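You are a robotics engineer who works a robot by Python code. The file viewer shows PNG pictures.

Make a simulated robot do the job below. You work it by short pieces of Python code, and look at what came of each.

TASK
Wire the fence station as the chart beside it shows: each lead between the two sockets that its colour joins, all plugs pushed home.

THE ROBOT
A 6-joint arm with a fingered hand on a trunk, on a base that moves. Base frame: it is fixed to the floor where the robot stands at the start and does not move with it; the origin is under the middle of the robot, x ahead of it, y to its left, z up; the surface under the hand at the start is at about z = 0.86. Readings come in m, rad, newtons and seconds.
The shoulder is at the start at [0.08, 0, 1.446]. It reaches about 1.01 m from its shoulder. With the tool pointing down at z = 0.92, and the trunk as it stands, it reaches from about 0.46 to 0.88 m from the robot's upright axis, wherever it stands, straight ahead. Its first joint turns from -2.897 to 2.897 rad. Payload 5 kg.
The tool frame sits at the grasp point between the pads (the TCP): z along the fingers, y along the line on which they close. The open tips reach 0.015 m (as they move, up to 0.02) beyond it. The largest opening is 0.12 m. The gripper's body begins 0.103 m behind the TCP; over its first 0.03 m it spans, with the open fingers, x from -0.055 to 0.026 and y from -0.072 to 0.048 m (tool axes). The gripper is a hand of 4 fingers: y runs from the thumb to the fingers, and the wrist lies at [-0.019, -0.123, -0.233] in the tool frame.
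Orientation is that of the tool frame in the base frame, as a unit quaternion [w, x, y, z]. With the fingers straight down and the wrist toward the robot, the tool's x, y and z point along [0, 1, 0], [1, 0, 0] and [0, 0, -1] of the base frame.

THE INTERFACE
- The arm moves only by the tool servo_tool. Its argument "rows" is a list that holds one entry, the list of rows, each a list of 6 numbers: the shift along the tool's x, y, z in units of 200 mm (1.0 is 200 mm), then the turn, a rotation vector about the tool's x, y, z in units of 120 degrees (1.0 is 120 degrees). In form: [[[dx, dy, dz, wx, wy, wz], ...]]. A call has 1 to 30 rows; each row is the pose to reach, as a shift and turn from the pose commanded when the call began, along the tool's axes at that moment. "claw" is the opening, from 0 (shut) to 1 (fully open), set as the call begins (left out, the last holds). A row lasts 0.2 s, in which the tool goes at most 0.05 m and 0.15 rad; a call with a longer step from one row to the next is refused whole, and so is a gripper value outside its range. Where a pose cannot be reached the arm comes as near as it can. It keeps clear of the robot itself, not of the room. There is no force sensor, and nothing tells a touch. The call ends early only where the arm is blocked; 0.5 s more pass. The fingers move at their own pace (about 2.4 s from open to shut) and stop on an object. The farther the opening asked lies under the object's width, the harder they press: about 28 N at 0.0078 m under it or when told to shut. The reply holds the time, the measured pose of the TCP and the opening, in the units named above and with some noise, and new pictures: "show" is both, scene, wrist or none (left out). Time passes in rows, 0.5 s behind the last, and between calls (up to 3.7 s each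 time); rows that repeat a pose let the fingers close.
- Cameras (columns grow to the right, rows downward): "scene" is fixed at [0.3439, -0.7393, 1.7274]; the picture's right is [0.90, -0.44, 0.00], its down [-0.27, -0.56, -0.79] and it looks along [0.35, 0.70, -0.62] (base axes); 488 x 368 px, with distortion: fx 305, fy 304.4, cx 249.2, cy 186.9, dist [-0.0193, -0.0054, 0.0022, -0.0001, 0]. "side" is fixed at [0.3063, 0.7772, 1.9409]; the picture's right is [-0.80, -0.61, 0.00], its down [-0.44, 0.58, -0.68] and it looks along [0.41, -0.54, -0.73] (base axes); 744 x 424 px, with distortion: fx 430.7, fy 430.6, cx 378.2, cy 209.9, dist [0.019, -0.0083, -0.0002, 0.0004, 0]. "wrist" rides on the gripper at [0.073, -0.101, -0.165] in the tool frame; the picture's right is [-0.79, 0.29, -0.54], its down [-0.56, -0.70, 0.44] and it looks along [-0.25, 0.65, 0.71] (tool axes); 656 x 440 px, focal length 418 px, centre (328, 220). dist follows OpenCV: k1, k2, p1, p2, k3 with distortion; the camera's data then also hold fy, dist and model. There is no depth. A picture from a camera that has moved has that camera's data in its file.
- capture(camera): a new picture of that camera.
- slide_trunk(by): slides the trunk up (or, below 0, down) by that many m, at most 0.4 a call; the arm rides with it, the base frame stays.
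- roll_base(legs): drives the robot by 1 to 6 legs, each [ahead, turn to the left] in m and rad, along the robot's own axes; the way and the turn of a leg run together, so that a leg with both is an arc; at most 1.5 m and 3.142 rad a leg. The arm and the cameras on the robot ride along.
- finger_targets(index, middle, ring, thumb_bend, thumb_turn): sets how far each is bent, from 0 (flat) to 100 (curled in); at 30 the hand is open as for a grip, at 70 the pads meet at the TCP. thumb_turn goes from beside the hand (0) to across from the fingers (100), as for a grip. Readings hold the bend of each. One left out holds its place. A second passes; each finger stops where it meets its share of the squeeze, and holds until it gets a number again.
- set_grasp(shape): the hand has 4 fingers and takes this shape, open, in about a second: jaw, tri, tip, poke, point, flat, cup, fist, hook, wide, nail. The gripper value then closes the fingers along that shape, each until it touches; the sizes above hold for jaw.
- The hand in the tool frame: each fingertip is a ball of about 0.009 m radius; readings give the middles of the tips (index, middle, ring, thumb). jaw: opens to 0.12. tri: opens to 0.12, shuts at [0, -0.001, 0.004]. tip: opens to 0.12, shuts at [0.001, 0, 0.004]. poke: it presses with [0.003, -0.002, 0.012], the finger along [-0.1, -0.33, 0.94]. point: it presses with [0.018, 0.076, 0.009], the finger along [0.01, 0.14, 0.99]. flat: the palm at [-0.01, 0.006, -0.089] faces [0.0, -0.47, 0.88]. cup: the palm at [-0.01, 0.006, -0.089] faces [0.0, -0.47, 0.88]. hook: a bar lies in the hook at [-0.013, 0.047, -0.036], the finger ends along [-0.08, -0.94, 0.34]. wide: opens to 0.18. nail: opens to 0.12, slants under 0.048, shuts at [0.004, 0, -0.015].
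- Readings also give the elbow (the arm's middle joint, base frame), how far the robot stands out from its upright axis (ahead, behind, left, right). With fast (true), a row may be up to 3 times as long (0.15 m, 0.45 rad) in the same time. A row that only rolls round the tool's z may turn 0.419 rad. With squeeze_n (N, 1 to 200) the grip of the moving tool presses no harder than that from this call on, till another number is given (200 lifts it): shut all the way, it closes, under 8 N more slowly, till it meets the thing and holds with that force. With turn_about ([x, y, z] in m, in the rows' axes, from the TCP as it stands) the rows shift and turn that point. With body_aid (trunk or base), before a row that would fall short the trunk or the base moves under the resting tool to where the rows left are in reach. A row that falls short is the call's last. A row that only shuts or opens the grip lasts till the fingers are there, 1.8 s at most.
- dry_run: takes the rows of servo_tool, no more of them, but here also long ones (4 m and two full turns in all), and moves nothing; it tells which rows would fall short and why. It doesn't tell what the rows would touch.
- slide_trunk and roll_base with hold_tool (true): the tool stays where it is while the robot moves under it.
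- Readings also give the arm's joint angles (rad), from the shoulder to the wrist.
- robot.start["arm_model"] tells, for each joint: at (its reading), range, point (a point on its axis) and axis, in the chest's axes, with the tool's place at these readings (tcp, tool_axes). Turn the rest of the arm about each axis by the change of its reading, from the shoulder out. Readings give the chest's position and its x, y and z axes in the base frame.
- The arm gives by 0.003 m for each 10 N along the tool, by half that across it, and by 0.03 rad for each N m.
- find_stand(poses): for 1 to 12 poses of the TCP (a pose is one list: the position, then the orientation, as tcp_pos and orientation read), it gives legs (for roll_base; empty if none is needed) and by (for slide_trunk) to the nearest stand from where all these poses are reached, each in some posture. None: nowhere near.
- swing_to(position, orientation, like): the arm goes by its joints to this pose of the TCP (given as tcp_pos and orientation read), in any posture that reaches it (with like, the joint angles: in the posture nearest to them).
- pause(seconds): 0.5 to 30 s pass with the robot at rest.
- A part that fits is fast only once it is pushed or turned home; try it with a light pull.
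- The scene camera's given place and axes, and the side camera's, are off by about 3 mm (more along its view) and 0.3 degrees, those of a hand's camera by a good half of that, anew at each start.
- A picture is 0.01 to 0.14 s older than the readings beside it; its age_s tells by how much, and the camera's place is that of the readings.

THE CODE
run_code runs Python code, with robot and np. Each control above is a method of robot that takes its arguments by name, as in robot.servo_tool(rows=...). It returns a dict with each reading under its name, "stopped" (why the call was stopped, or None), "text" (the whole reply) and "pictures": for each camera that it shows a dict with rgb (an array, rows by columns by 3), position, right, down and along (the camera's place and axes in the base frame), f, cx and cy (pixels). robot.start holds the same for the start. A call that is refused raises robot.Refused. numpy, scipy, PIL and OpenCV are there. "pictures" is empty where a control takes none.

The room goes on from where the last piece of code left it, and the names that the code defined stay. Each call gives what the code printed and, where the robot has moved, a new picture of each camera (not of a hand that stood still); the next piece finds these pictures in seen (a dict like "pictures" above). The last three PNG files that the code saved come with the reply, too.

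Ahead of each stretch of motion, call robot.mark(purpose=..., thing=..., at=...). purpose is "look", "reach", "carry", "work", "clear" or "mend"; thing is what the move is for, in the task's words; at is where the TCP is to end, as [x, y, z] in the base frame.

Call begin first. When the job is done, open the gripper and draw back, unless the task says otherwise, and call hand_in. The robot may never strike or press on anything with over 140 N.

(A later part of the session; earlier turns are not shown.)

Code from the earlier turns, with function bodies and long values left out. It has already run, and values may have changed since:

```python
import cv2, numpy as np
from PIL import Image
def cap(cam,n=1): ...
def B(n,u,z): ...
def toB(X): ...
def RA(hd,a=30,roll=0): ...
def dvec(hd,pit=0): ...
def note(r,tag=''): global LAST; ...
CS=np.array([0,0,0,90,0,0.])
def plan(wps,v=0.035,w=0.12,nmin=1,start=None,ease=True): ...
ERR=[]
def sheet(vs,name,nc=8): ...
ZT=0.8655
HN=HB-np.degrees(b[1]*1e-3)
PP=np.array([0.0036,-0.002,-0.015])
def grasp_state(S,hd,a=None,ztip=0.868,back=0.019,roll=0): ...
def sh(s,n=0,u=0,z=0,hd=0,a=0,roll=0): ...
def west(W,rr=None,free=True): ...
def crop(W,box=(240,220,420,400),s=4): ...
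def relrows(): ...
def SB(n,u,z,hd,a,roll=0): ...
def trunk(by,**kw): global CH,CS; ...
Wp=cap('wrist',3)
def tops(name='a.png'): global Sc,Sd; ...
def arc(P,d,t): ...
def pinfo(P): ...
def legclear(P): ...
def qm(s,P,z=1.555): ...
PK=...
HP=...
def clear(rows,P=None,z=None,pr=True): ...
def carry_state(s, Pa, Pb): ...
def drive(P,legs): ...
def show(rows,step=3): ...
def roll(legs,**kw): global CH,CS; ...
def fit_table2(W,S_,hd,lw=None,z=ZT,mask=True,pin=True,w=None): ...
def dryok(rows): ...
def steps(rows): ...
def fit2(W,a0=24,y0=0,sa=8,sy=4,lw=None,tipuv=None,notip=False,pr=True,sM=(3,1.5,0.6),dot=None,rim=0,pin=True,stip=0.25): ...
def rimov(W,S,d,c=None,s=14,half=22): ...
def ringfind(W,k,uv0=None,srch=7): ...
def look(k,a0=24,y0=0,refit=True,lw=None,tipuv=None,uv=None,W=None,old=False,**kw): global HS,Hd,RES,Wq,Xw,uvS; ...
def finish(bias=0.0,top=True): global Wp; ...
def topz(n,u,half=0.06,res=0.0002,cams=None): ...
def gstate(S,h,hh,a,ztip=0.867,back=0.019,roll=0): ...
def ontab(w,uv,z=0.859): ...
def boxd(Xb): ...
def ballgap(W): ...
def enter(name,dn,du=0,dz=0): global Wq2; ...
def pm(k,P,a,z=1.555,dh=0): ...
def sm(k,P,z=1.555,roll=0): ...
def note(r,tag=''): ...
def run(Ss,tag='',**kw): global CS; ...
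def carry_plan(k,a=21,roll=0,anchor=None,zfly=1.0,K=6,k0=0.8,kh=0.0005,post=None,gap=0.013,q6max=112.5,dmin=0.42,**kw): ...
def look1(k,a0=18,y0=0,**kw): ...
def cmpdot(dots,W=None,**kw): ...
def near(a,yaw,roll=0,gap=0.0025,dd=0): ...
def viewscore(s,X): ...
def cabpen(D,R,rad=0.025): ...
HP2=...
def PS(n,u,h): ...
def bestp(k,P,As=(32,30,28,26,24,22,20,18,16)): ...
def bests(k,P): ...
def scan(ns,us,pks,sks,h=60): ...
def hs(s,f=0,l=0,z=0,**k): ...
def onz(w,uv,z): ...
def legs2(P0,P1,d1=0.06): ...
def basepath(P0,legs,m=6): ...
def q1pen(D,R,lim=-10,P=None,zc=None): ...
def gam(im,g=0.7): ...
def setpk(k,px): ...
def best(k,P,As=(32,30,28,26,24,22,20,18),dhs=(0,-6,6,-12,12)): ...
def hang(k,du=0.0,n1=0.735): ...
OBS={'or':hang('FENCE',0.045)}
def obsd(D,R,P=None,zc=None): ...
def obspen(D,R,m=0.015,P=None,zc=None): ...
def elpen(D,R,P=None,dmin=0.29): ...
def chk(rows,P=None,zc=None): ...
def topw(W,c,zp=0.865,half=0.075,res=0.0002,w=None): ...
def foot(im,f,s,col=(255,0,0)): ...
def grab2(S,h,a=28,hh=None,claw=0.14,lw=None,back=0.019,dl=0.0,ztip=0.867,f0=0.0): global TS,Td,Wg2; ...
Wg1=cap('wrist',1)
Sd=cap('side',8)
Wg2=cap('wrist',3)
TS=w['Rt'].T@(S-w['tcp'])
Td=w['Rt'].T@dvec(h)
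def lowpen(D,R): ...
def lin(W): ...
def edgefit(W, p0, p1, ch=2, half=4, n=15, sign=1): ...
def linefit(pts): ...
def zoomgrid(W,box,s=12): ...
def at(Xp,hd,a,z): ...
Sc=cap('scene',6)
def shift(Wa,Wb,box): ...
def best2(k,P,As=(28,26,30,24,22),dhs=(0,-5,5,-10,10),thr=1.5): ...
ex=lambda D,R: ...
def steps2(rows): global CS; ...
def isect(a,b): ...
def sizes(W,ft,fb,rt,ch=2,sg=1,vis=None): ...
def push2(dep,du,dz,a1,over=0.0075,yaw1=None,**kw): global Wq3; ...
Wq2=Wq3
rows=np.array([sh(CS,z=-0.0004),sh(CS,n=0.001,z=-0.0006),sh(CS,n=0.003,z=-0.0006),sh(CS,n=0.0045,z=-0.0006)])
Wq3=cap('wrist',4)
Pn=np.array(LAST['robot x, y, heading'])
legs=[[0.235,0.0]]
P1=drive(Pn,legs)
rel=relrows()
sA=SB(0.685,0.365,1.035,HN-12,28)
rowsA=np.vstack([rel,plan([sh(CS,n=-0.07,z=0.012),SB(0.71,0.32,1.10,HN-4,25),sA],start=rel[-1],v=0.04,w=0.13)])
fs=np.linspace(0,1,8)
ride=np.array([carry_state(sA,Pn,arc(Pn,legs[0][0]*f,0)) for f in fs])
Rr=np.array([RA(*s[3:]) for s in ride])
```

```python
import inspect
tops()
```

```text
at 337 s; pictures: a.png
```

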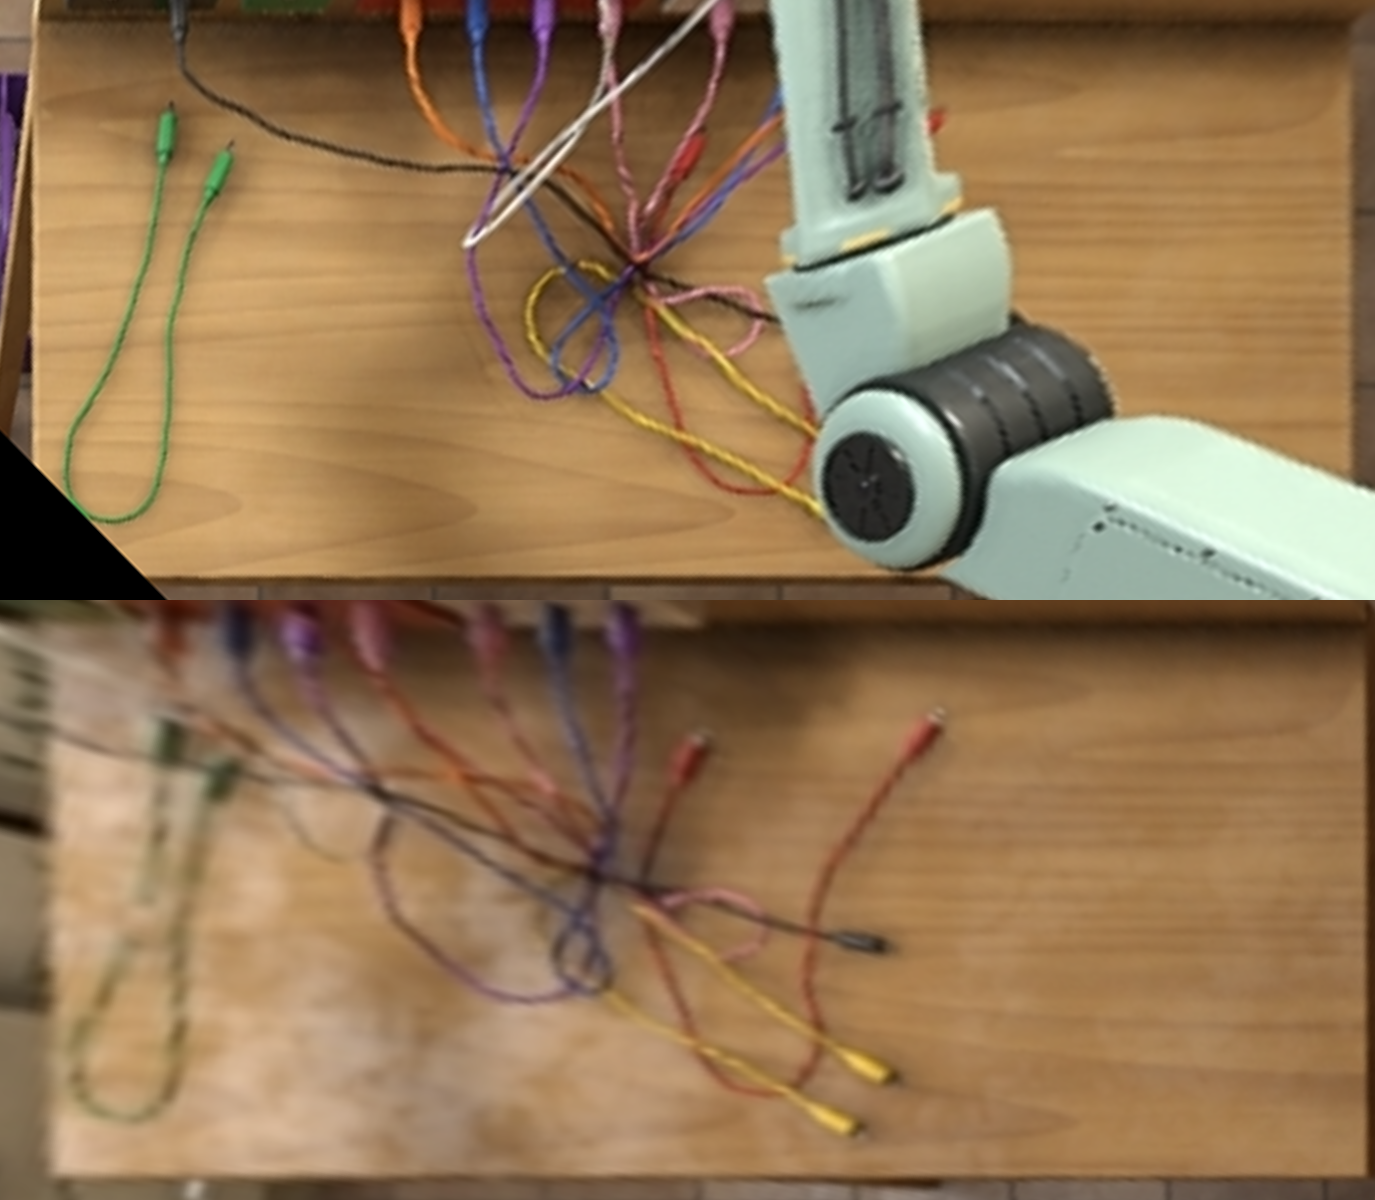

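```python
Image.fromarray(Sd['rgb']).resize((1488,848),Image.LANCZOS).save('s.png')
Image.fromarray(Sc['rgb']).resize((1220,920),Image.LANCZOS).save('c.png')
Wn=cap('wrist',2);Image.fromarray(Wn['rgb']).resize((1312,880),Image.LANCZOS).save('w.png')
show(rowsA,1);chk(rowsA)
print({k:[toB(x).round(2).tolist() for x in v[::2]] for k,v in OBS.items()})
print(pinfo(LAST['robot x, y, heading']))
```

```text
[0.865 0.288 1.12 ] [ 2. 22.  0.]
    [0.86  0.288 1.122] [ 2. 22.  0.]
    [0.849 0.288 1.129] [ 2. 22.  0.]
    [0.83  0.288 1.129] [ 2. 23.  0.]
    [0.797 0.292 1.127] [ 1. 23.  0.]
    [0.765 0.3   1.12 ] [ 0. 23.  0.]
    [0.736 0.312 1.107] [-2. 24.  0.]
    [0.714 0.328 1.087] [-5. 25.  0.]
    [0.698 0.345 1.063] [-8. 27.  0.]
    [0.689 0.359 1.044] [-10.  28.   0.]
    [0.685 0.365 1.035] [-12.  28.   0.]
    [0.685 0.365 1.035] [-12.  28.   0.]
rows 11 joint margin -0.2(row 9) hand 13 cam 96 wrist 181 | over table hand 210 cam 356 q [  39.   19.    0.   74.  -48. -115.  104.] [  58.   36.    0.   96.  -43. -101.  136.]
cord gap mm [8, 8, 14, 11, 25, 26, 46, 51, 63, 63, 61]
margins [14, 13, 11, 9, 6, 4, 2, 0, 0, 0, 0] steps [0.034 0.058]
{'or': [[0.86, 0.19, 1.13], [0.79, 0.2, 1.11], [0.75, 0.22, 1.02]], 'wh': [[0.86, 0.41, 1.13], [0.79, 0.41, 1.11], [0.75, 0.4, 1.02]], 'wh2': [[0.86, 0.29, 1.13], [0.79, 0.29, 1.11], [0.75, 0.32, 1.02]], 'bk': [[0.86, 0.62, 0.97], [0.82, 0.61, 0.96], [0.8, 0.56, 0.94], [0.79, 0.48, 0.92]]}
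base n0.187 u0.097 sh n0.200 u0.176 hdrel 81
at 337 s; pictures: s.png, c.png, w.png
```

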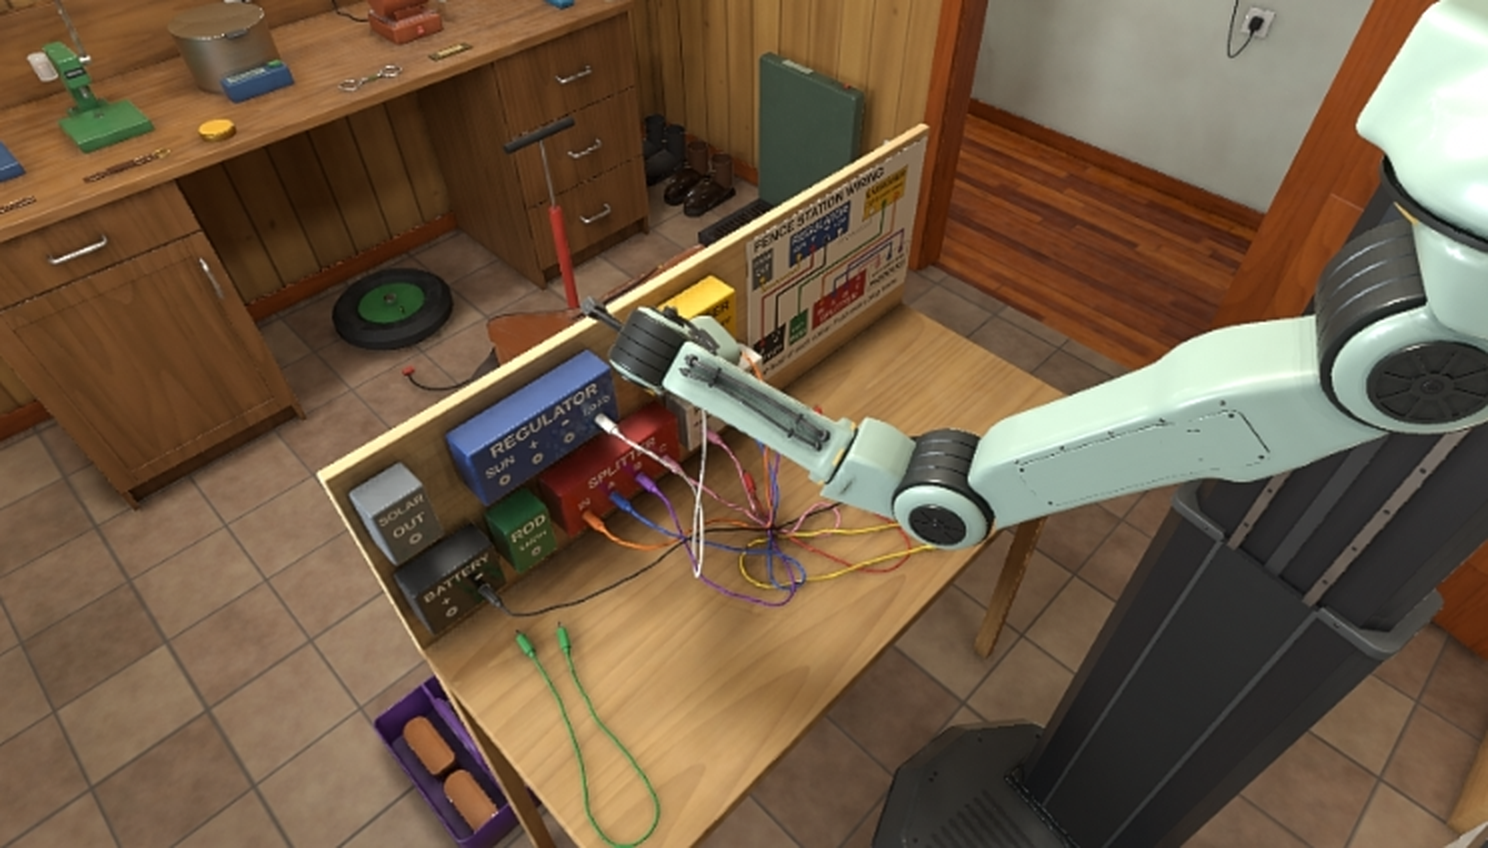

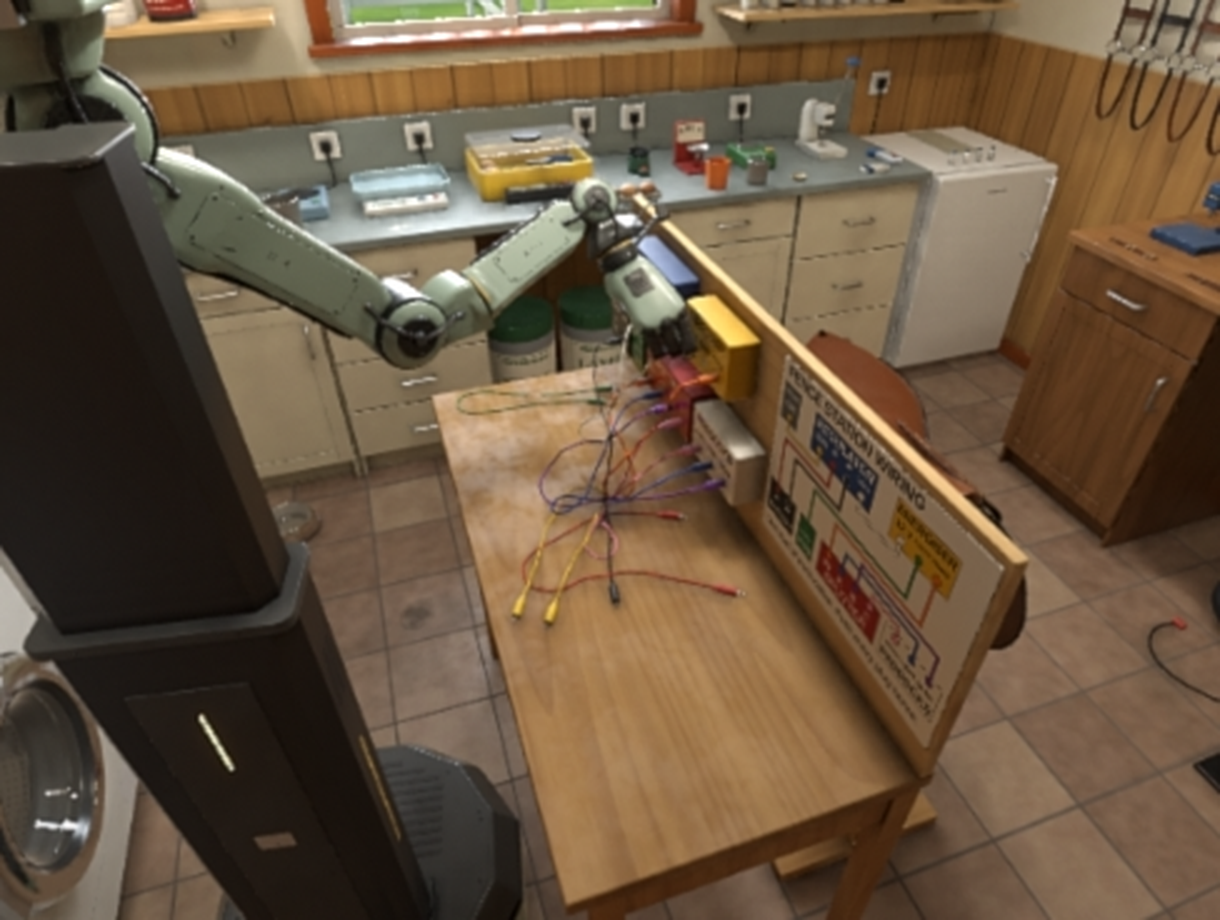

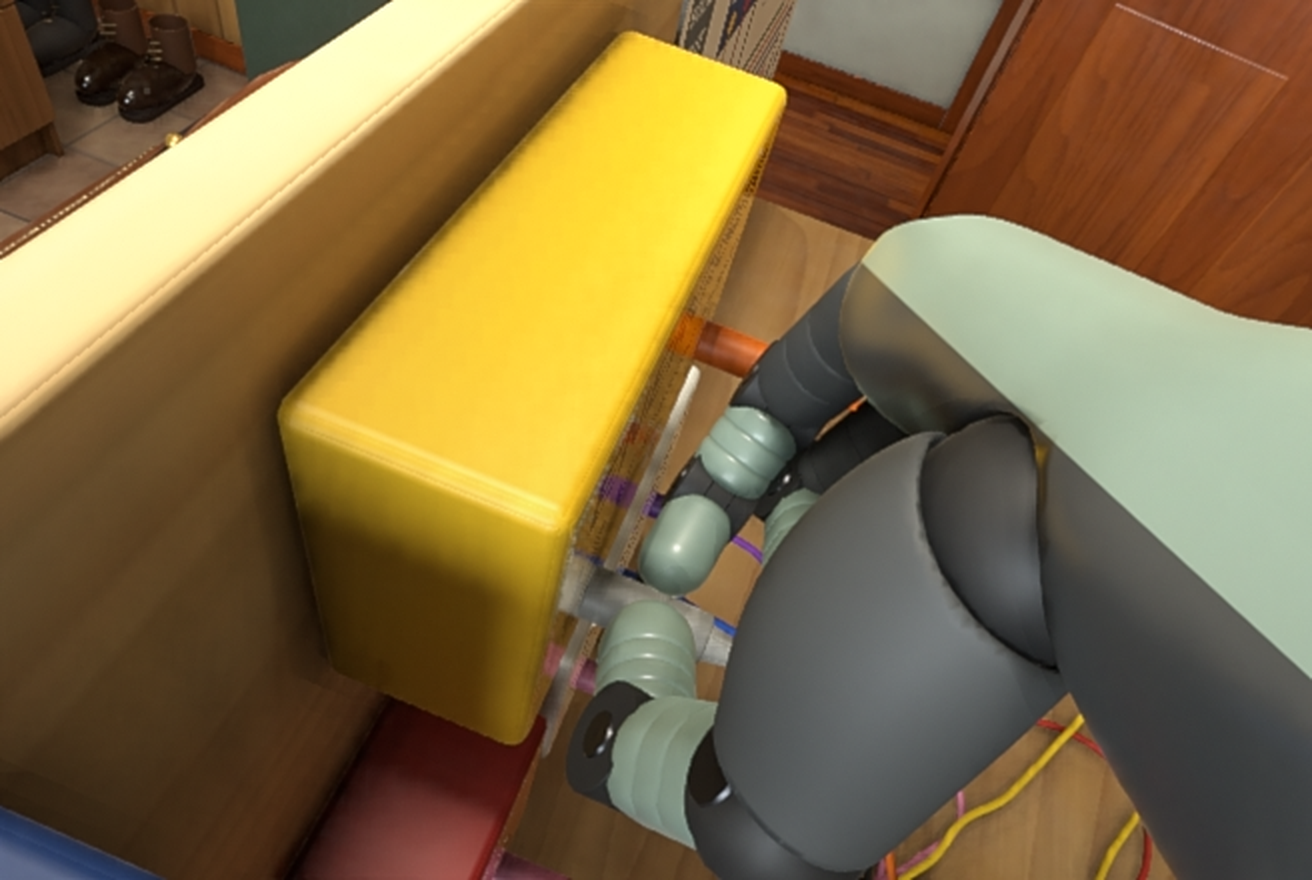

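```python
P0_=np.array(LAST['robot x, y, heading']);PL=drive(P0_,[[0.235,0.0]]);print(pinfo(PL),legclear(PL))
for n_,u_,z_,hd_,a_ in[(.685,.365,1.035,-12,28),(.70,.365,1.03,-8,28),(.70,.36,1.02,-10,29),(.705,.365,1.025,-12,28),(.71,.36,1.03,-15,28),(.70,.36,1.03,-15,30)]:
    s=SB(n_,u_,z_,HN+hd_,a_);m,q=qm(s,P0_,1.554)
    gaps=[]
    for f in np.linspace(0,1,9):
        Pf=drive(P0_,[[0.235*f,0]]);sf=carry_state(s,P0_,Pf);gaps.append(obsd(sf[None],RA(*sf[3:])[None],Pf,1.554)[0])
    sf2=sh(sf,z=-0.085);g2=obsd(sf2[None],RA(*sf2[3:])[None],PL,1.469)[0]
    print((n_,u_,z_,hd_,a_),'m %.1f'%m,(np.array(gaps)*1e3).round(),round(g2*1e3),toB(sf2[:3]).round(3))
for k in['gr1','gr2']:print(k,toB(PK[k][0]).round(3),PK[k][1]-HN)
```

```text
base n0.226 u0.329 sh n0.239 u0.408 hdrel 81 0.448080108697577
(0.685, 0.365, 1.035, -12, 28) m -0.2 [ 61.  58.  56.  61.  76.  97. 113. 124. 120.] 73 [0.724 0.597 0.95 ]
(0.7, 0.365, 1.03, -8, 28) m 3.9 [ 46.  44.  40.  47.  65.  81. 100. 112. 107.] 57 [0.739 0.597 0.945]
(0.7, 0.36, 1.02, -10, 29) m 4.5 [ 44.  38.  36.  42.  59.  81.  98. 104.  99.] 54 [0.739 0.592 0.935]
(0.705, 0.365, 1.025, -12, 28) m 2.8 [ 39.  36.  34.  43.  63.  81. 100. 104.  99.] 52 [0.744 0.597 0.94 ]
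(0.71, 0.36, 1.03, -15, 28) m 1.3 [ 37.  32.  33.  39.  59.  77.  96. 105.  99.] 49 [0.749 0.592 0.945]
(0.7, 0.36, 1.03, -15, 30) m 1.2 [ 46.  41.  42.  47.  63.  86. 103. 111. 106.] 58 [0.739 0.592 0.945]
gr1 [0.859 0.615 0.866] -6.938017368702411
gr2 [0.828 0.567 0.866] -25.090723255353424
at 337 s; pictures: none, as the robot has not moved
```

```python
sA=SB(.70,.36,1.025,HN-10,29)
rr=relrows()
rest=plan([SB(.80,.289,1.131,HN+1.5,23),SB(.725,.305,1.115,HN-1,25),sA],v=0.04,w=0.12,start=rr[-1])
rowsA=np.vstack([rr,rest]);o=chk(rowsA);print(steps2(rowsA))
assert o[:,0].min()>1 and dryok(rowsA)
robot.mark(purpose='clear',thing='white lead',at=sA[:3].tolist())
r=run(rowsA[:3],'release',claw=0.15,squeeze_n=200)
Wr=cap('wrist',2)
r=run(rowsA[3:],'back')
Wr2=cap('wrist',2)
sheet([crop(Wr,(230,220,420,380),4),Wr2['rgb']],'q.png')
```

```text
rows 11 joint margin 2.9(row 7) hand 13 cam 96 wrist 181 | over table hand 198 cam 346 q [  41.   19.    0.   74.  -48. -112.  104.] [  58.   36.    0.   97.  -43. -101.  136.]
cord gap mm [8, 8, 14, 11, 26, 30, 44, 42, 51, 49, 45]
margins [14, 13, 11, 10, 7, 4, 3, 3, 3, 4, 4] steps [0.034 0.053]
[0.0337 0.0526]
release t 338.3 stop None tcpB [0.8496 0.286  1.1288] open 0.0179 q [  57.   34.    0.   79.  -44. -104.  105.] chest [0.1849 0.0974 1.5539]
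   errB mm [ 0.9 -1.6  0.3] deg [-0.19  0.09 -0.06] tips [[3.2, 18.2, -13.5], [3.5, -19.8, -16.4]]
back t 340.3 stop None tcpB [0.6999 0.3557 1.0243] open 0.0184 q [  41.   19.    0.   84.  -47. -111.  135.] chest [0.1854 0.0976 1.554 ]
   errB mm [-0.1 -4.3 -0.7] deg [ 0.1  -0.42  0.11] tips [[4.1, 19.2, -14.0], [2.8, -18.5, -16.3]]
at 340 s; pictures: scene, wrist, side, q.png
```

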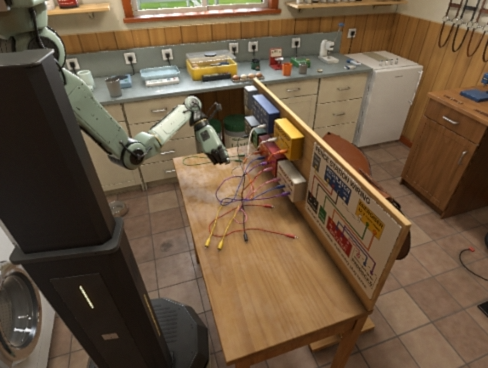

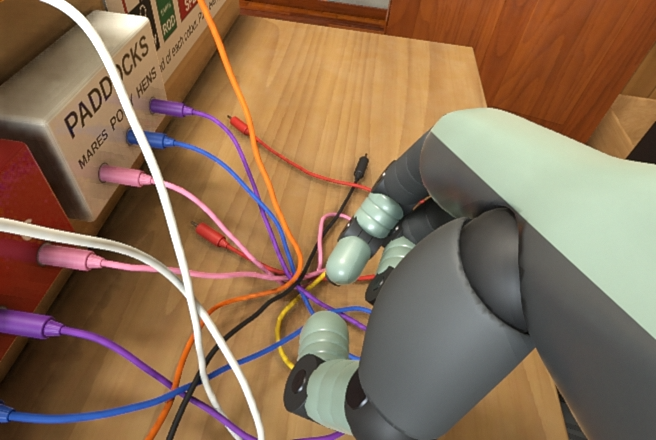

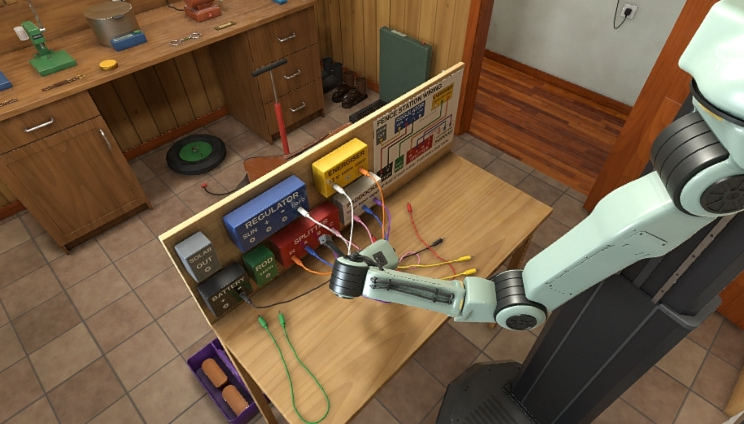

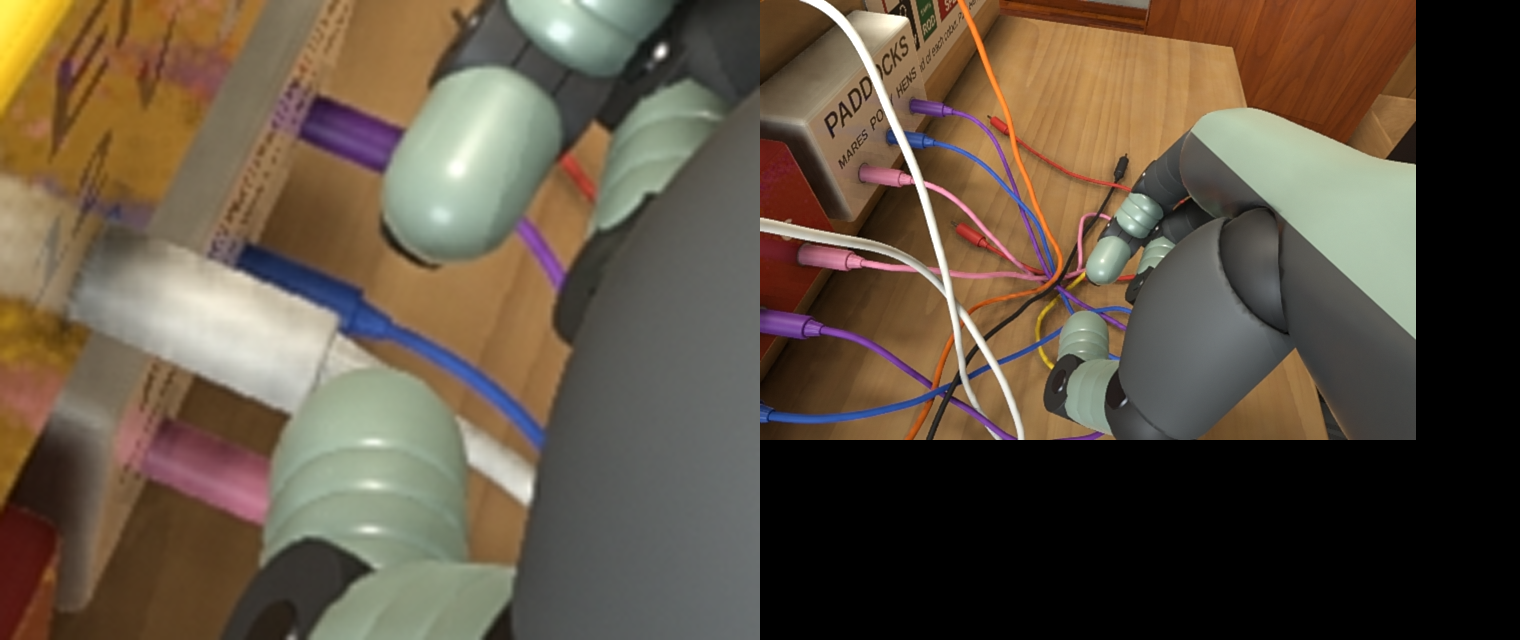

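```python
g2=gstate(PK['gr2'][0],PK['gr2'][1],PK['gr2'][1],28)
robot.mark(purpose='reach',thing='green lead',at=g2[:3].tolist())
r=roll([[0.235,0.0]])
P_=np.array(LAST['robot x, y, heading'])
for z in(1.554,1.52,1.50,1.47,1.45):
    print(z,[round(pm(k,P_,a,z),1) for k,a in[('gr2',28),('gr2',25),('gr1',28),('gr1',25)]],[round(sm(k,P_,z,ro),1) for k,ro in[('ROD',0),('EARTH',0),('EARTH',4),('SUN',0),('SOLAR',0)]])
tops()
```

```text
base t 342.3 stop None tcpB [0.7385 0.5867 1.0243] open 0.0184 q [  41.   19.    0.   84.  -47. -111.  135.] chest [0.2242 0.3266 1.5531]
None 
base n0.224 u0.327 sh n0.237 u0.406 hdrel 81 wanted base n0.225 u0.329 sh n0.238 u0.408 hdrel 81 leg 0.451
sync-exp [ 0.1 -3.  -0.7] [0.22 0.12 0.33]
1.554 [np.float64(-44.3), np.float64(-44.4), np.float64(-39.8), np.float64(-41.4)] [np.float64(23.2), np.float64(20.2), np.float64(18.5), np.float64(4.6), np.float64(3.7)]
1.52 [np.float64(-23.0), np.float64(-23.4), np.float64(-18.5), np.float64(-20.4)] [np.float64(18.9), np.float64(16.0), np.float64(14.2), np.float64(1.3), np.float64(0.4)]
1.5 [np.float64(-11.0), np.float64(-11.5), np.float64(-6.3), np.float64(-8.5)] [np.float64(16.5), np.float64(13.6), np.float64(11.7), np.float64(-0.5), np.float64(-1.4)]
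1.47 [np.float64(6.4), np.float64(5.6), np.float64(11.2), np.float64(8.7)] [np.float64(13.0), np.float64(10.1), np.float64(8.0), np.float64(-3.2), np.float64(-4.0)]
1.45 [np.float64(13.0), np.float64(12.4), np.float64(22.4), np.float64(19.8)] [np.float64(10.8), np.float64(7.8), np.float64(5.7), np.float64(-4.8), np.float64(-5.6)]
at 342 s; pictures: scene, wrist, side, a.png
```

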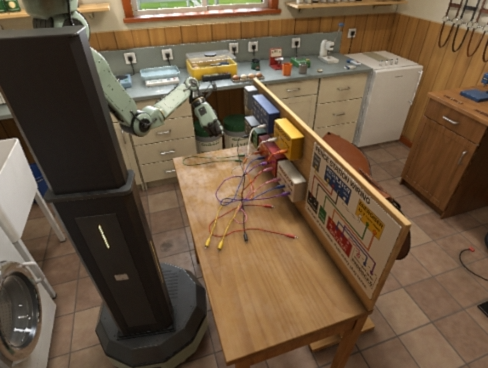

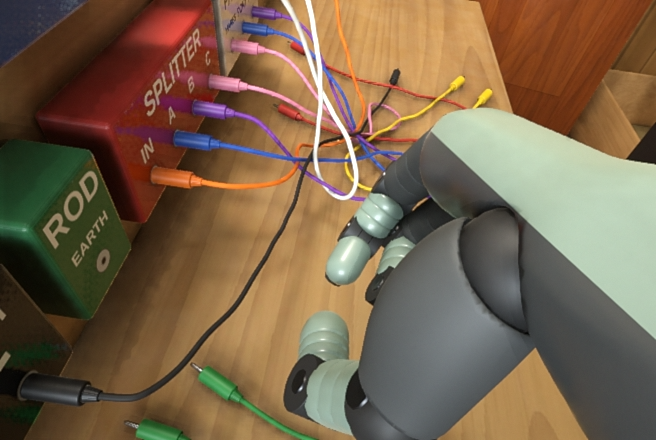

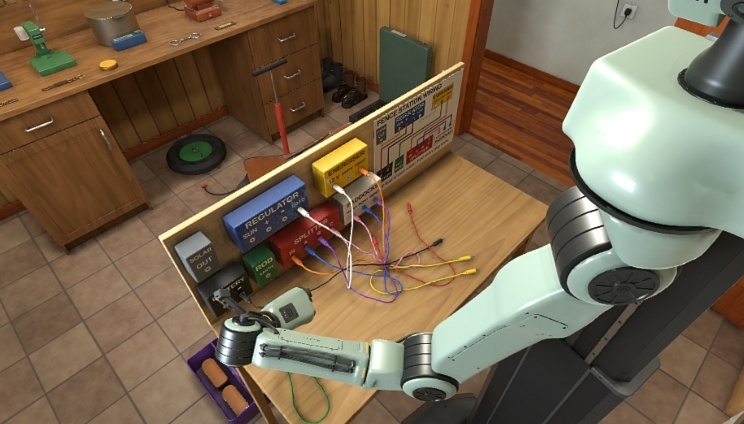

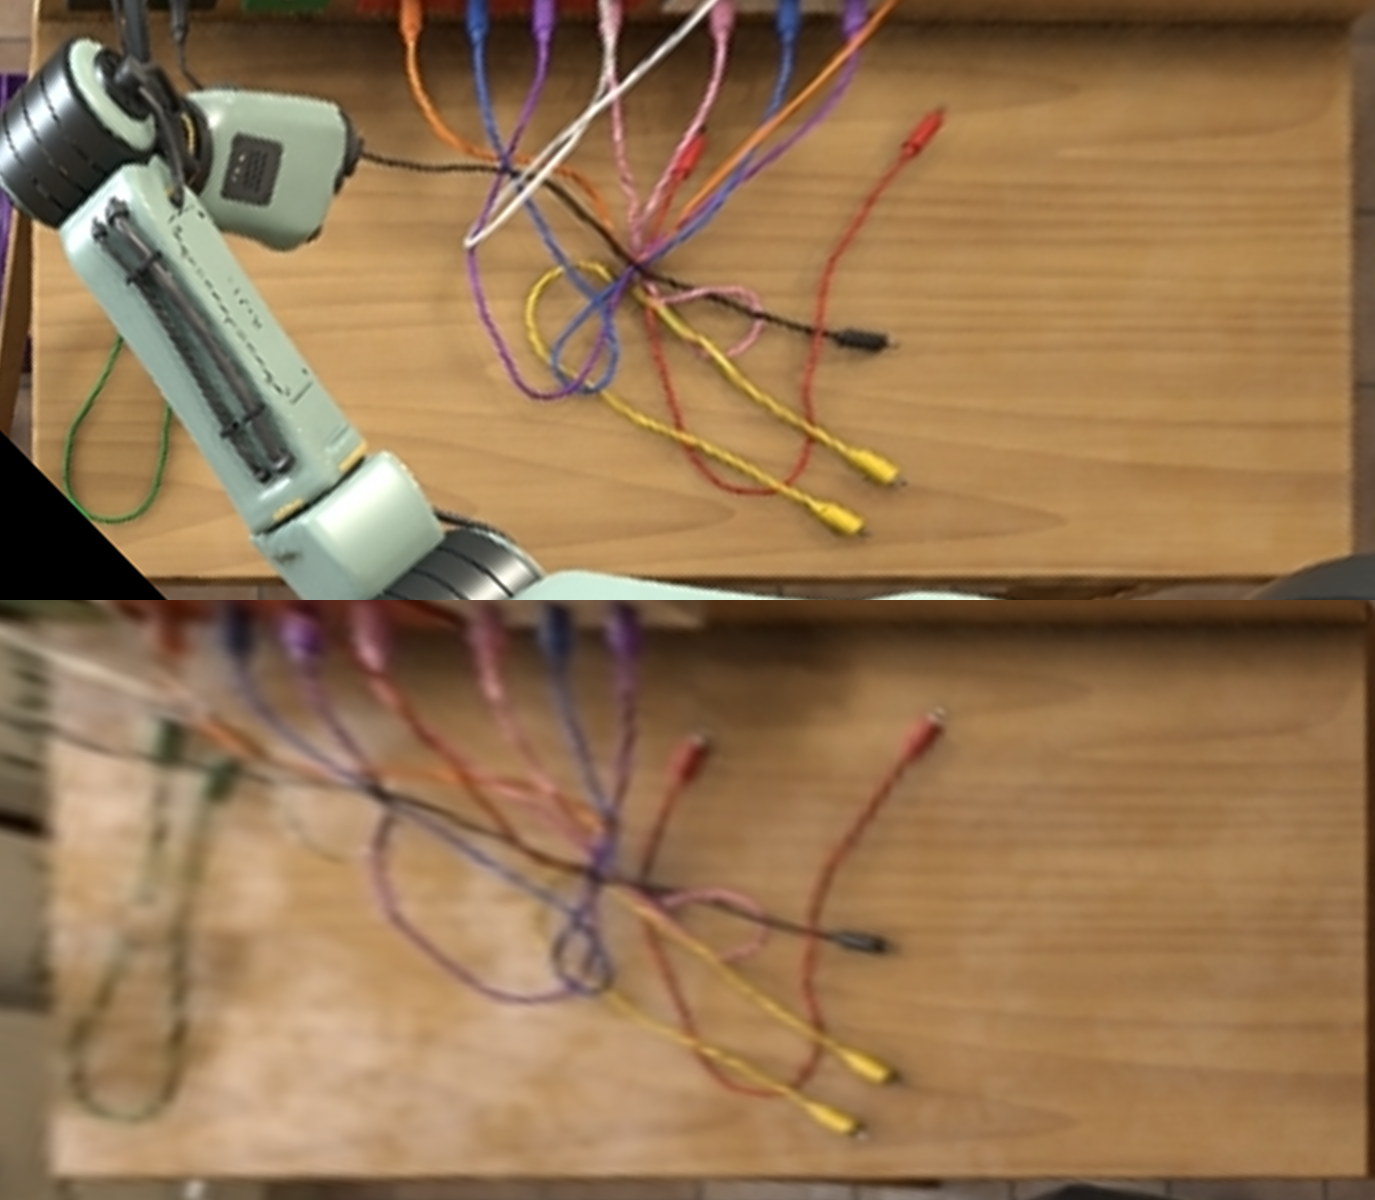

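```python
cap('wrist');Wg=cap('wrist',4)
S2,h2,im2=fit_table2(Wg,*PK['gr2'])
im,f=topw(Wg,(0.82,0.585),half=0.08)
ims=[]
for k,S_,h_,dh in[('gr2',S2,h2,0),('gr2',S2,h2,10),('gr1',*PK['gr1'],0)]:
    a=im.copy();foot(a,f,gstate(S_,h_,h_+dh,28));ims.append(a)
    for t in(0,0.03):cv2.circle(a,f(PK['gr1'][0]-t*dvec(PK['gr1'][1])),30,(0,0,255),1)
sheet([cv2.resize(x,(500,500),interpolation=cv2.INTER_AREA) for x in ims]+[im2],'t.png',3)
print(HP*1e3);print(HP2)
```

```text
[(1243, [-3.0, 0.7, -32.3]), (1223, [-3.0, 0.6, -32.0])]
plug [0.8245 0.5675 0.8655] hd rel -24.7
[[ -60.  -75. -155.]
 [ -60.  -75.  -70.]
 [ -60.   60. -155.]
 [ -60.   60.  -70.]
 [  29.  -75. -155.]
 [  29.  -75.  -70.]
 [  29.   60. -155.]
 [  29.   60.  -70.]
 [   4.   25.  -13.]
 [   4.  -30.  -16.]
 [  13.    0.  -15.]
 [   4.    0.   -4.]]
[[ 0.004  0.02  -0.013]
 [ 0.004 -0.02  -0.016]
 [ 0.004 -0.045 -0.04 ]
 [ 0.     0.05  -0.05 ]
 [-0.014  0.02  -0.045]
 [-0.036  0.02  -0.05 ]
 [-0.03   0.05  -0.08 ]
 [ 0.    -0.06  -0.08 ]
 [-0.04  -0.02  -0.1  ]
 [ 0.     0.04  -0.11 ]
 [-0.02  -0.05  -0.14 ]
 [ 0.073 -0.101 -0.165]]
at 342 s; pictures: t.png
```

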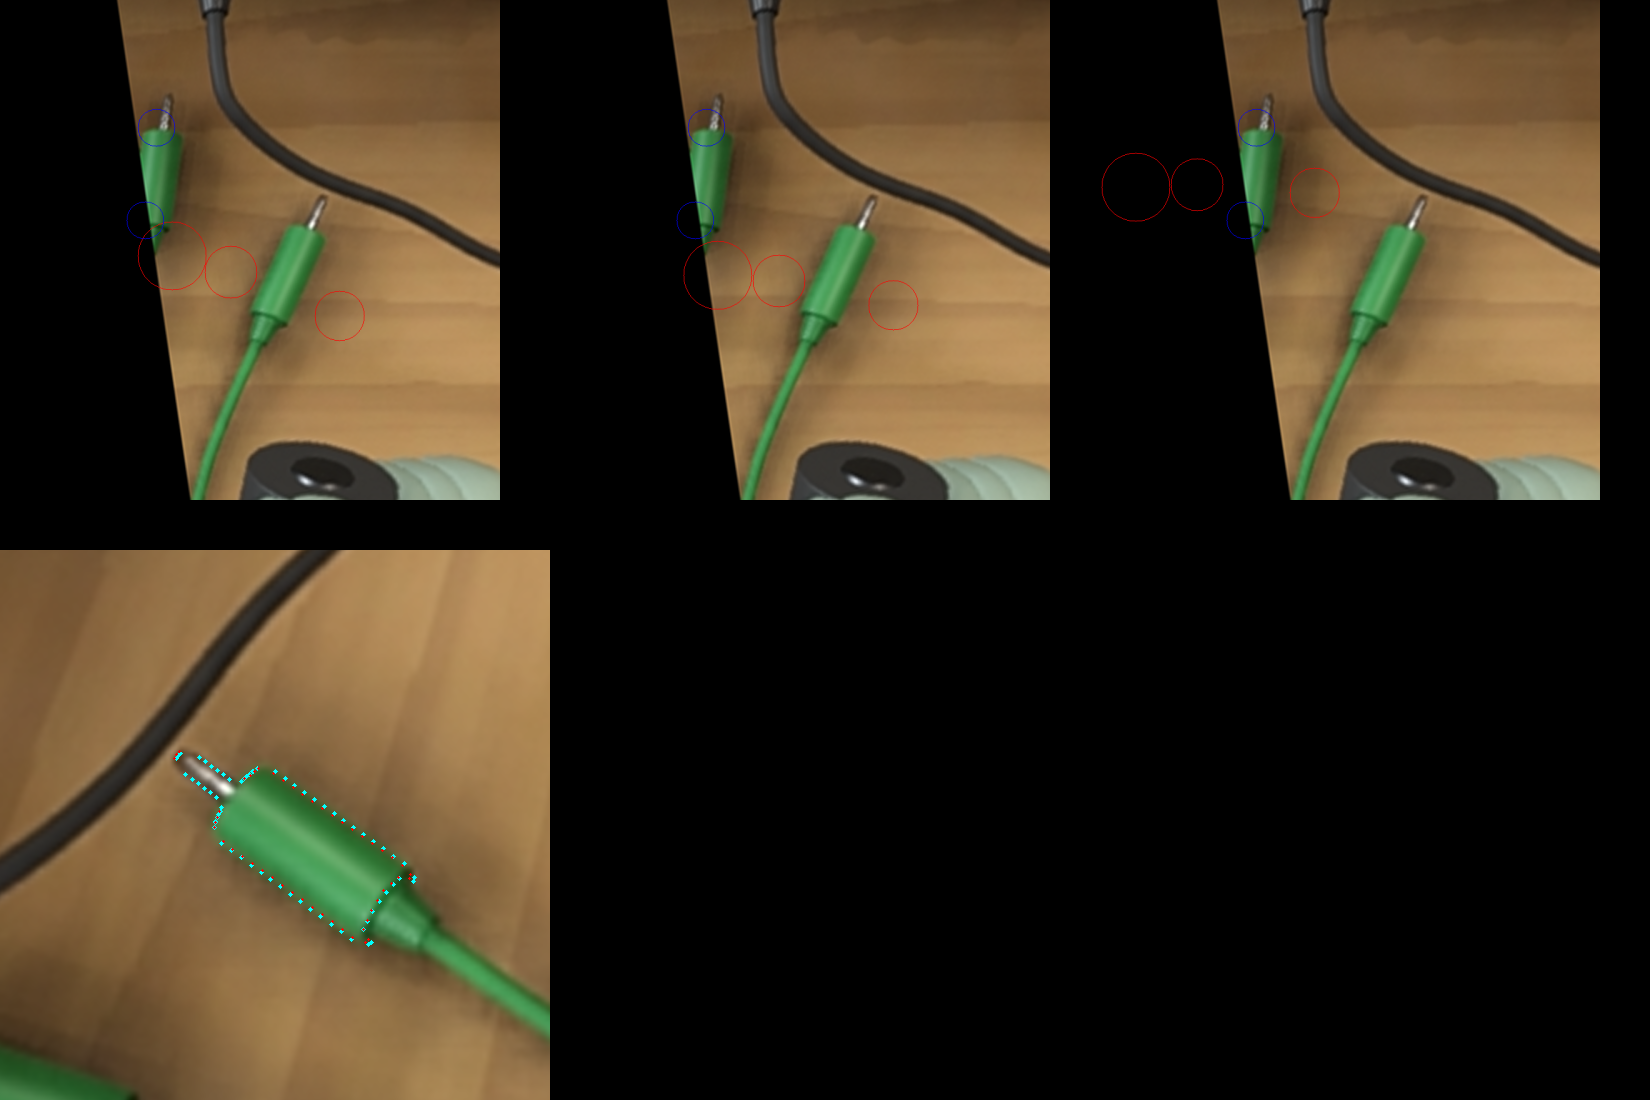

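```python
PK['gr2']=(S2,h2)
for z in(1.48,1.47,1.46):
    print(z,[round(float(pm(k,P_,a,z,dh)),1) for k,a,dh in[('gr2',28,10),('gr2',26,10),('gr1',28,0),('gr1',30,0)]])
zc=1.467;by=zc-LAST['chest position'][2];print(by)
s0=sh(CS,z=by)
g2=gstate(S2,h2,h2+10,27);pre=hs(g2,z=0.018)
rowsB=plan([hs(g2,f=-0.03,z=0.03),pre],start=s0,v=0.035)
keep=CS.copy();CS=s0;show(rowsB,1);chk(np.vstack([rowsB,[g2]]),P_,zc);CS=keep
```

```text
1.48 [19.8, 19.2, 5.4, 6.6]
1.47 [18.3, 17.6, 11.2, 12.5]
1.46 [16.8, 16.1, 16.9, 18.2]
-0.08609999999999984
    [0.748 0.585 0.926] [-10.  29.   0.]
    [0.766 0.582 0.905] [-12.  28.   0.]
    [0.785 0.579 0.886] [-14.  27.   0.]
    [0.802 0.575 0.874] [-14.  27.   0.]
    [0.81  0.573 0.87 ] [-14.  27.   0.]
    [0.81  0.573 0.87 ] [-14.  27.   0.]
rows 6 joint margin 5.8(row 0) hand 60 cam 57 wrist 162 | over table hand 28 cam 173 q [  42.   21.    0.   48.  -46. -109.  137.] [ 47.  32.   0.  80. -42. -95. 149.]
cord gap mm [43, 29, 28, 15, 9, 22]
margins [6, 9, 12, 16, 17, 20] steps [0.028 0.033]
at 342 s; pictures: none, as the robot has not moved
```

```python
r=trunk(by)
rowsB=plan([hs(g2,f=-0.03,z=0.03),pre],v=0.035);o=chk(rowsB);assert o[:,0].min()>1
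r=run(rowsB,'fly',claw=0.15)
cap('wrist');Wg=cap('wrist',3);S1,hd1,im=fit_table2(Wg,*PK['gr2'])
tw,f=topw(Wg,(0.82,0.585),half=0.06);foot(tw,f,gstate(S1,hd1,hd1+10,27))
sheet([im,tw],'t.png')
```

```text
trunk t 343.9 stop None tcpB [0.7377 0.5876 0.9391] open 0.0184 q [  41.   19.    0.   84.  -47. -111.  135.] chest [0.225  0.3289 1.4688]
None
sync-old [ -0.8   0.9 -85.2] [-0.03  0.02 -0.11]
rows 5 joint margin 5.8(row 0) hand 60 cam 58 wrist 164 | over table hand 46 cam 191 q [  42.   20.    0.   53.  -46. -109.  137.] [ 47.  31.   0.  80. -43. -98. 146.]
cord gap mm [44, 29, 28, 15, 9]
margins [6, 9, 12, 16, 17] steps [0.028 0.033]
fly t 345.6 stop None tcpB [0.8118 0.5727 0.8704] open 0.0184 q [ 47.  32.   0.  52. -43. -98. 147.] chest [0.225  0.3291 1.4688]
   errB mm [1.5 0.1 0.4] deg [-0.19 -0.12 -0.19] tips [[4.1, 19.2, -14.0], [2.8, -18.5, -16.3]]
[(405, [-1.8, -2.5, -35.1]), (348, [-1.4, -1.7, -32.1])]
plug [0.823  0.5648 0.8655] hd rel -27.5
at 346 s; pictures: scene, wrist, side, t.png
```

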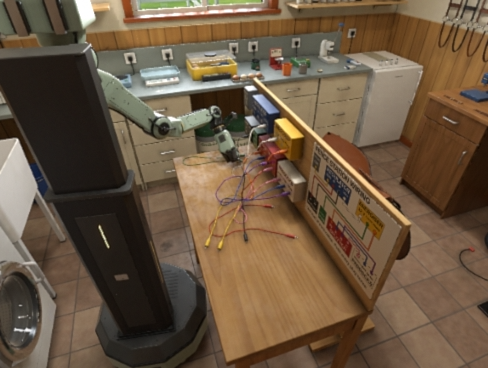

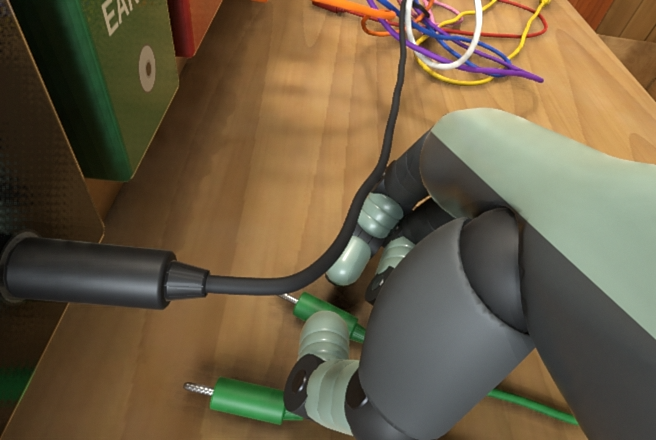

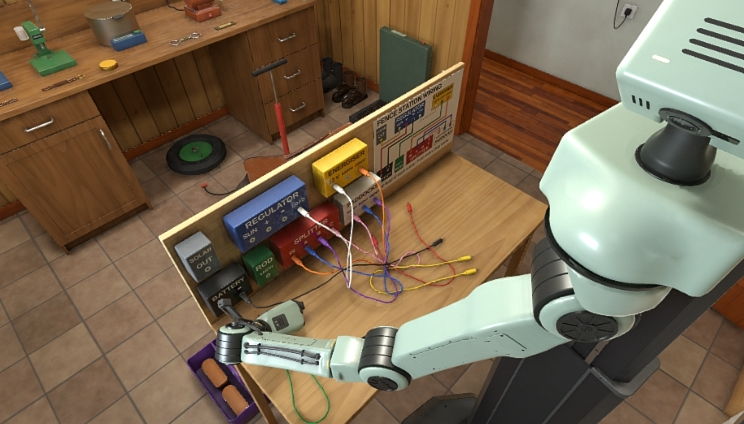

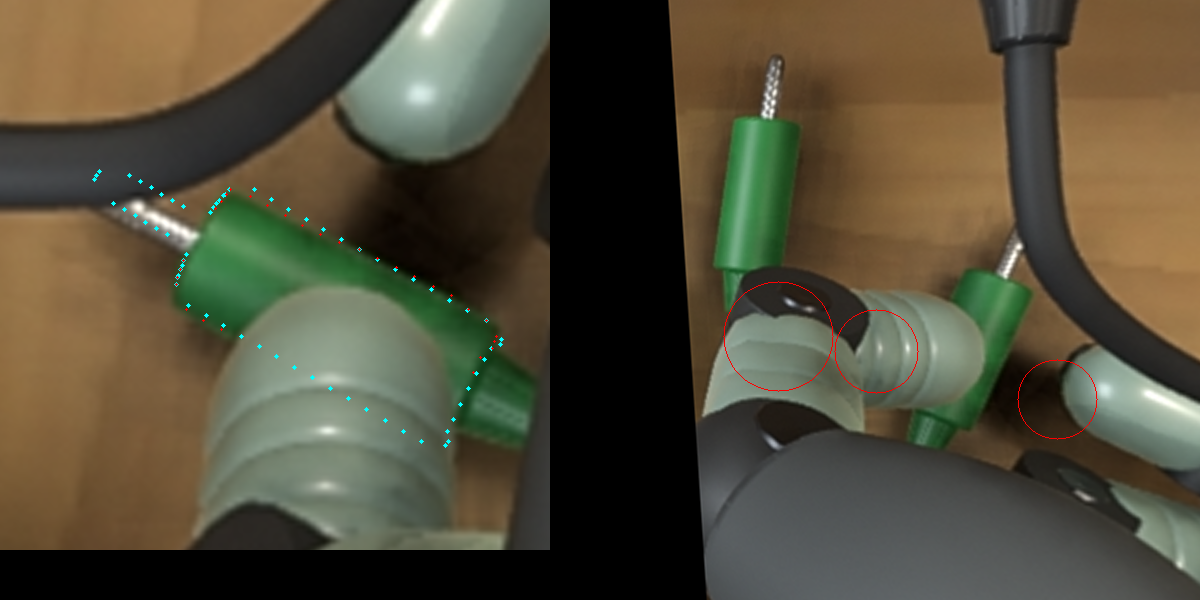

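```python
S1,hd1,im=fit_table2(Wg,*PK['gr2'],pin=False)
w=west(Wg)
print(toB(onz(w,(300.5,301),ZT)).round(4), toB(onz(w,(355,332),ZT)).round(4))
sheet([im,zoomgrid(Wg,(270,280,380,350),8)],'t.png')
```

```text
[(763, [-1.0, -1.2, -30.0]), (734, [-1.3, -1.7, -31.7])]
plug [0.8237 0.5662 0.8655] hd rel -22.4
[0.8227 0.5648 0.8655] [0.7952 0.579  0.8655]
at 346 s; pictures: t.png
```

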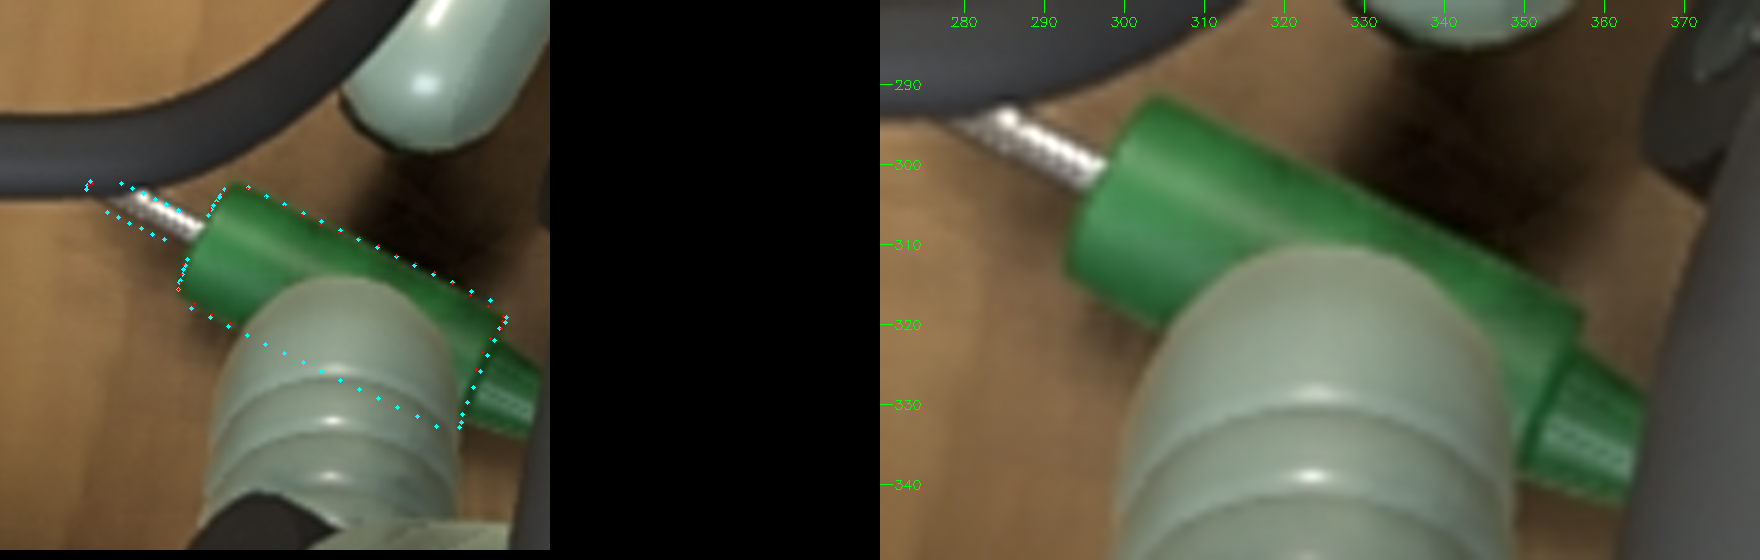

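```python
def grab3(S,h,a=28,ztip=0.8665,roll=0,hh=None,lw=None,back=0.019,dl=0.0,pin=True,hi=0.0055):
    global TS,Td,Wg2,Wg1
    w0=west(Wg);off=w0['tcp']-CS[:3];off[2]=0
    hh=h if hh is None else hh
    X=S-off*0.6-dvec(h)*back+dvec(hh+90)*dl
    gs=grasp_state(X+dvec(hh)*0.019,hh,a=a,ztip=ztip,roll=roll)
    rows=plan([gs],v=0.008);assert clear(rows)[:,0].min()>0.5
    r=run(rows,'down')
    Wg1=cap('wrist',1)
    if toB(ERR[-1][:3])[2]>hi: sheet([crop(Wg1,s=3),Wg1['rgb']],'g.png');print('HIGH');return False
    r=run([CS.copy()],'close5',claw=0.0,squeeze_n=5);print(r['bend'])
    Wg2=cap('wrist',1);Wg2=cap('wrist',3)
    w=west(Wg2)
    S,h,im=fit_table2(Wg2,S,(h+hh)/2,lw=lw,pin=pin)
    TS=w['Rt'].T@(S-w['tcp']);Td=w['Rt'].T@dvec(h);print('S',TS*1e3,'M',(TS-0.018*Td)*1e3,np.degrees([np.arctan2(Td[2],Td[0]),np.arcsin(Td[1])]),'tcp z',w['tcp'][2],'PP z',(w['tcp']+w['Rt']@PP)[2])
    sheet([crop(Wg1,s=3),crop(Wg2,s=3),im],'g.png');return True
S1=B(.8235,.5657,ZT);hd1=HN-24.2
grab3(S1,hd1,a=27,hh=hd1+9,dl=-0.001,pin=False)
```

```text
rows 4 joint margin 17.7(row 0) hand 61 cam 58 wrist 162 | over table hand 28 cam 172 q [ 47.  31.   0.  49. -43. -97. 147.] [ 48.  32.   0.  52. -42. -95. 149.]
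down t 346.7 stop None tcpB [0.8082 0.5709 0.8549] open 0.0191 q [ 47.  32.   0.  50. -43. -95. 149.] chest [0.225  0.3275 1.4682]
   errB mm [0.  1.3 3.4] deg [-0.07 -0.35  0.21] tips [[3.8, 19.4, -14.6], [2.9, -18.0, -16.6]]
close5 t 347.4 stop None tcpB [0.808  0.5711 0.8548] open 0.0108 q [ 47.  32.   0.  50. -43. -96. 149.] chest [0.2253 0.3281 1.468 ]
   errB mm [-0.2  1.5  3.3] deg [-0.07 -0.35  0.21] tips [[4.4, 13.1, -14.1], [3.4, -16.2, -17.1]]
[74.0, 93.0, 95.0, 48.0, 100.0]
[(812, [0.8, -0.2, -26.4]), (808, [0.8, -0.2, -26.4])]
plug [0.8243 0.5656 0.8655] hd rel -18.8
S [19.4863  1.0774 -1.453 ] M [ 3.5206 -0.1289 -9.6773] [27.2542  3.8427] tcp z 0.8552847781522209 PP z 0.8702687347816885
at 347 s; pictures: scene, wrist, side, g.png
```

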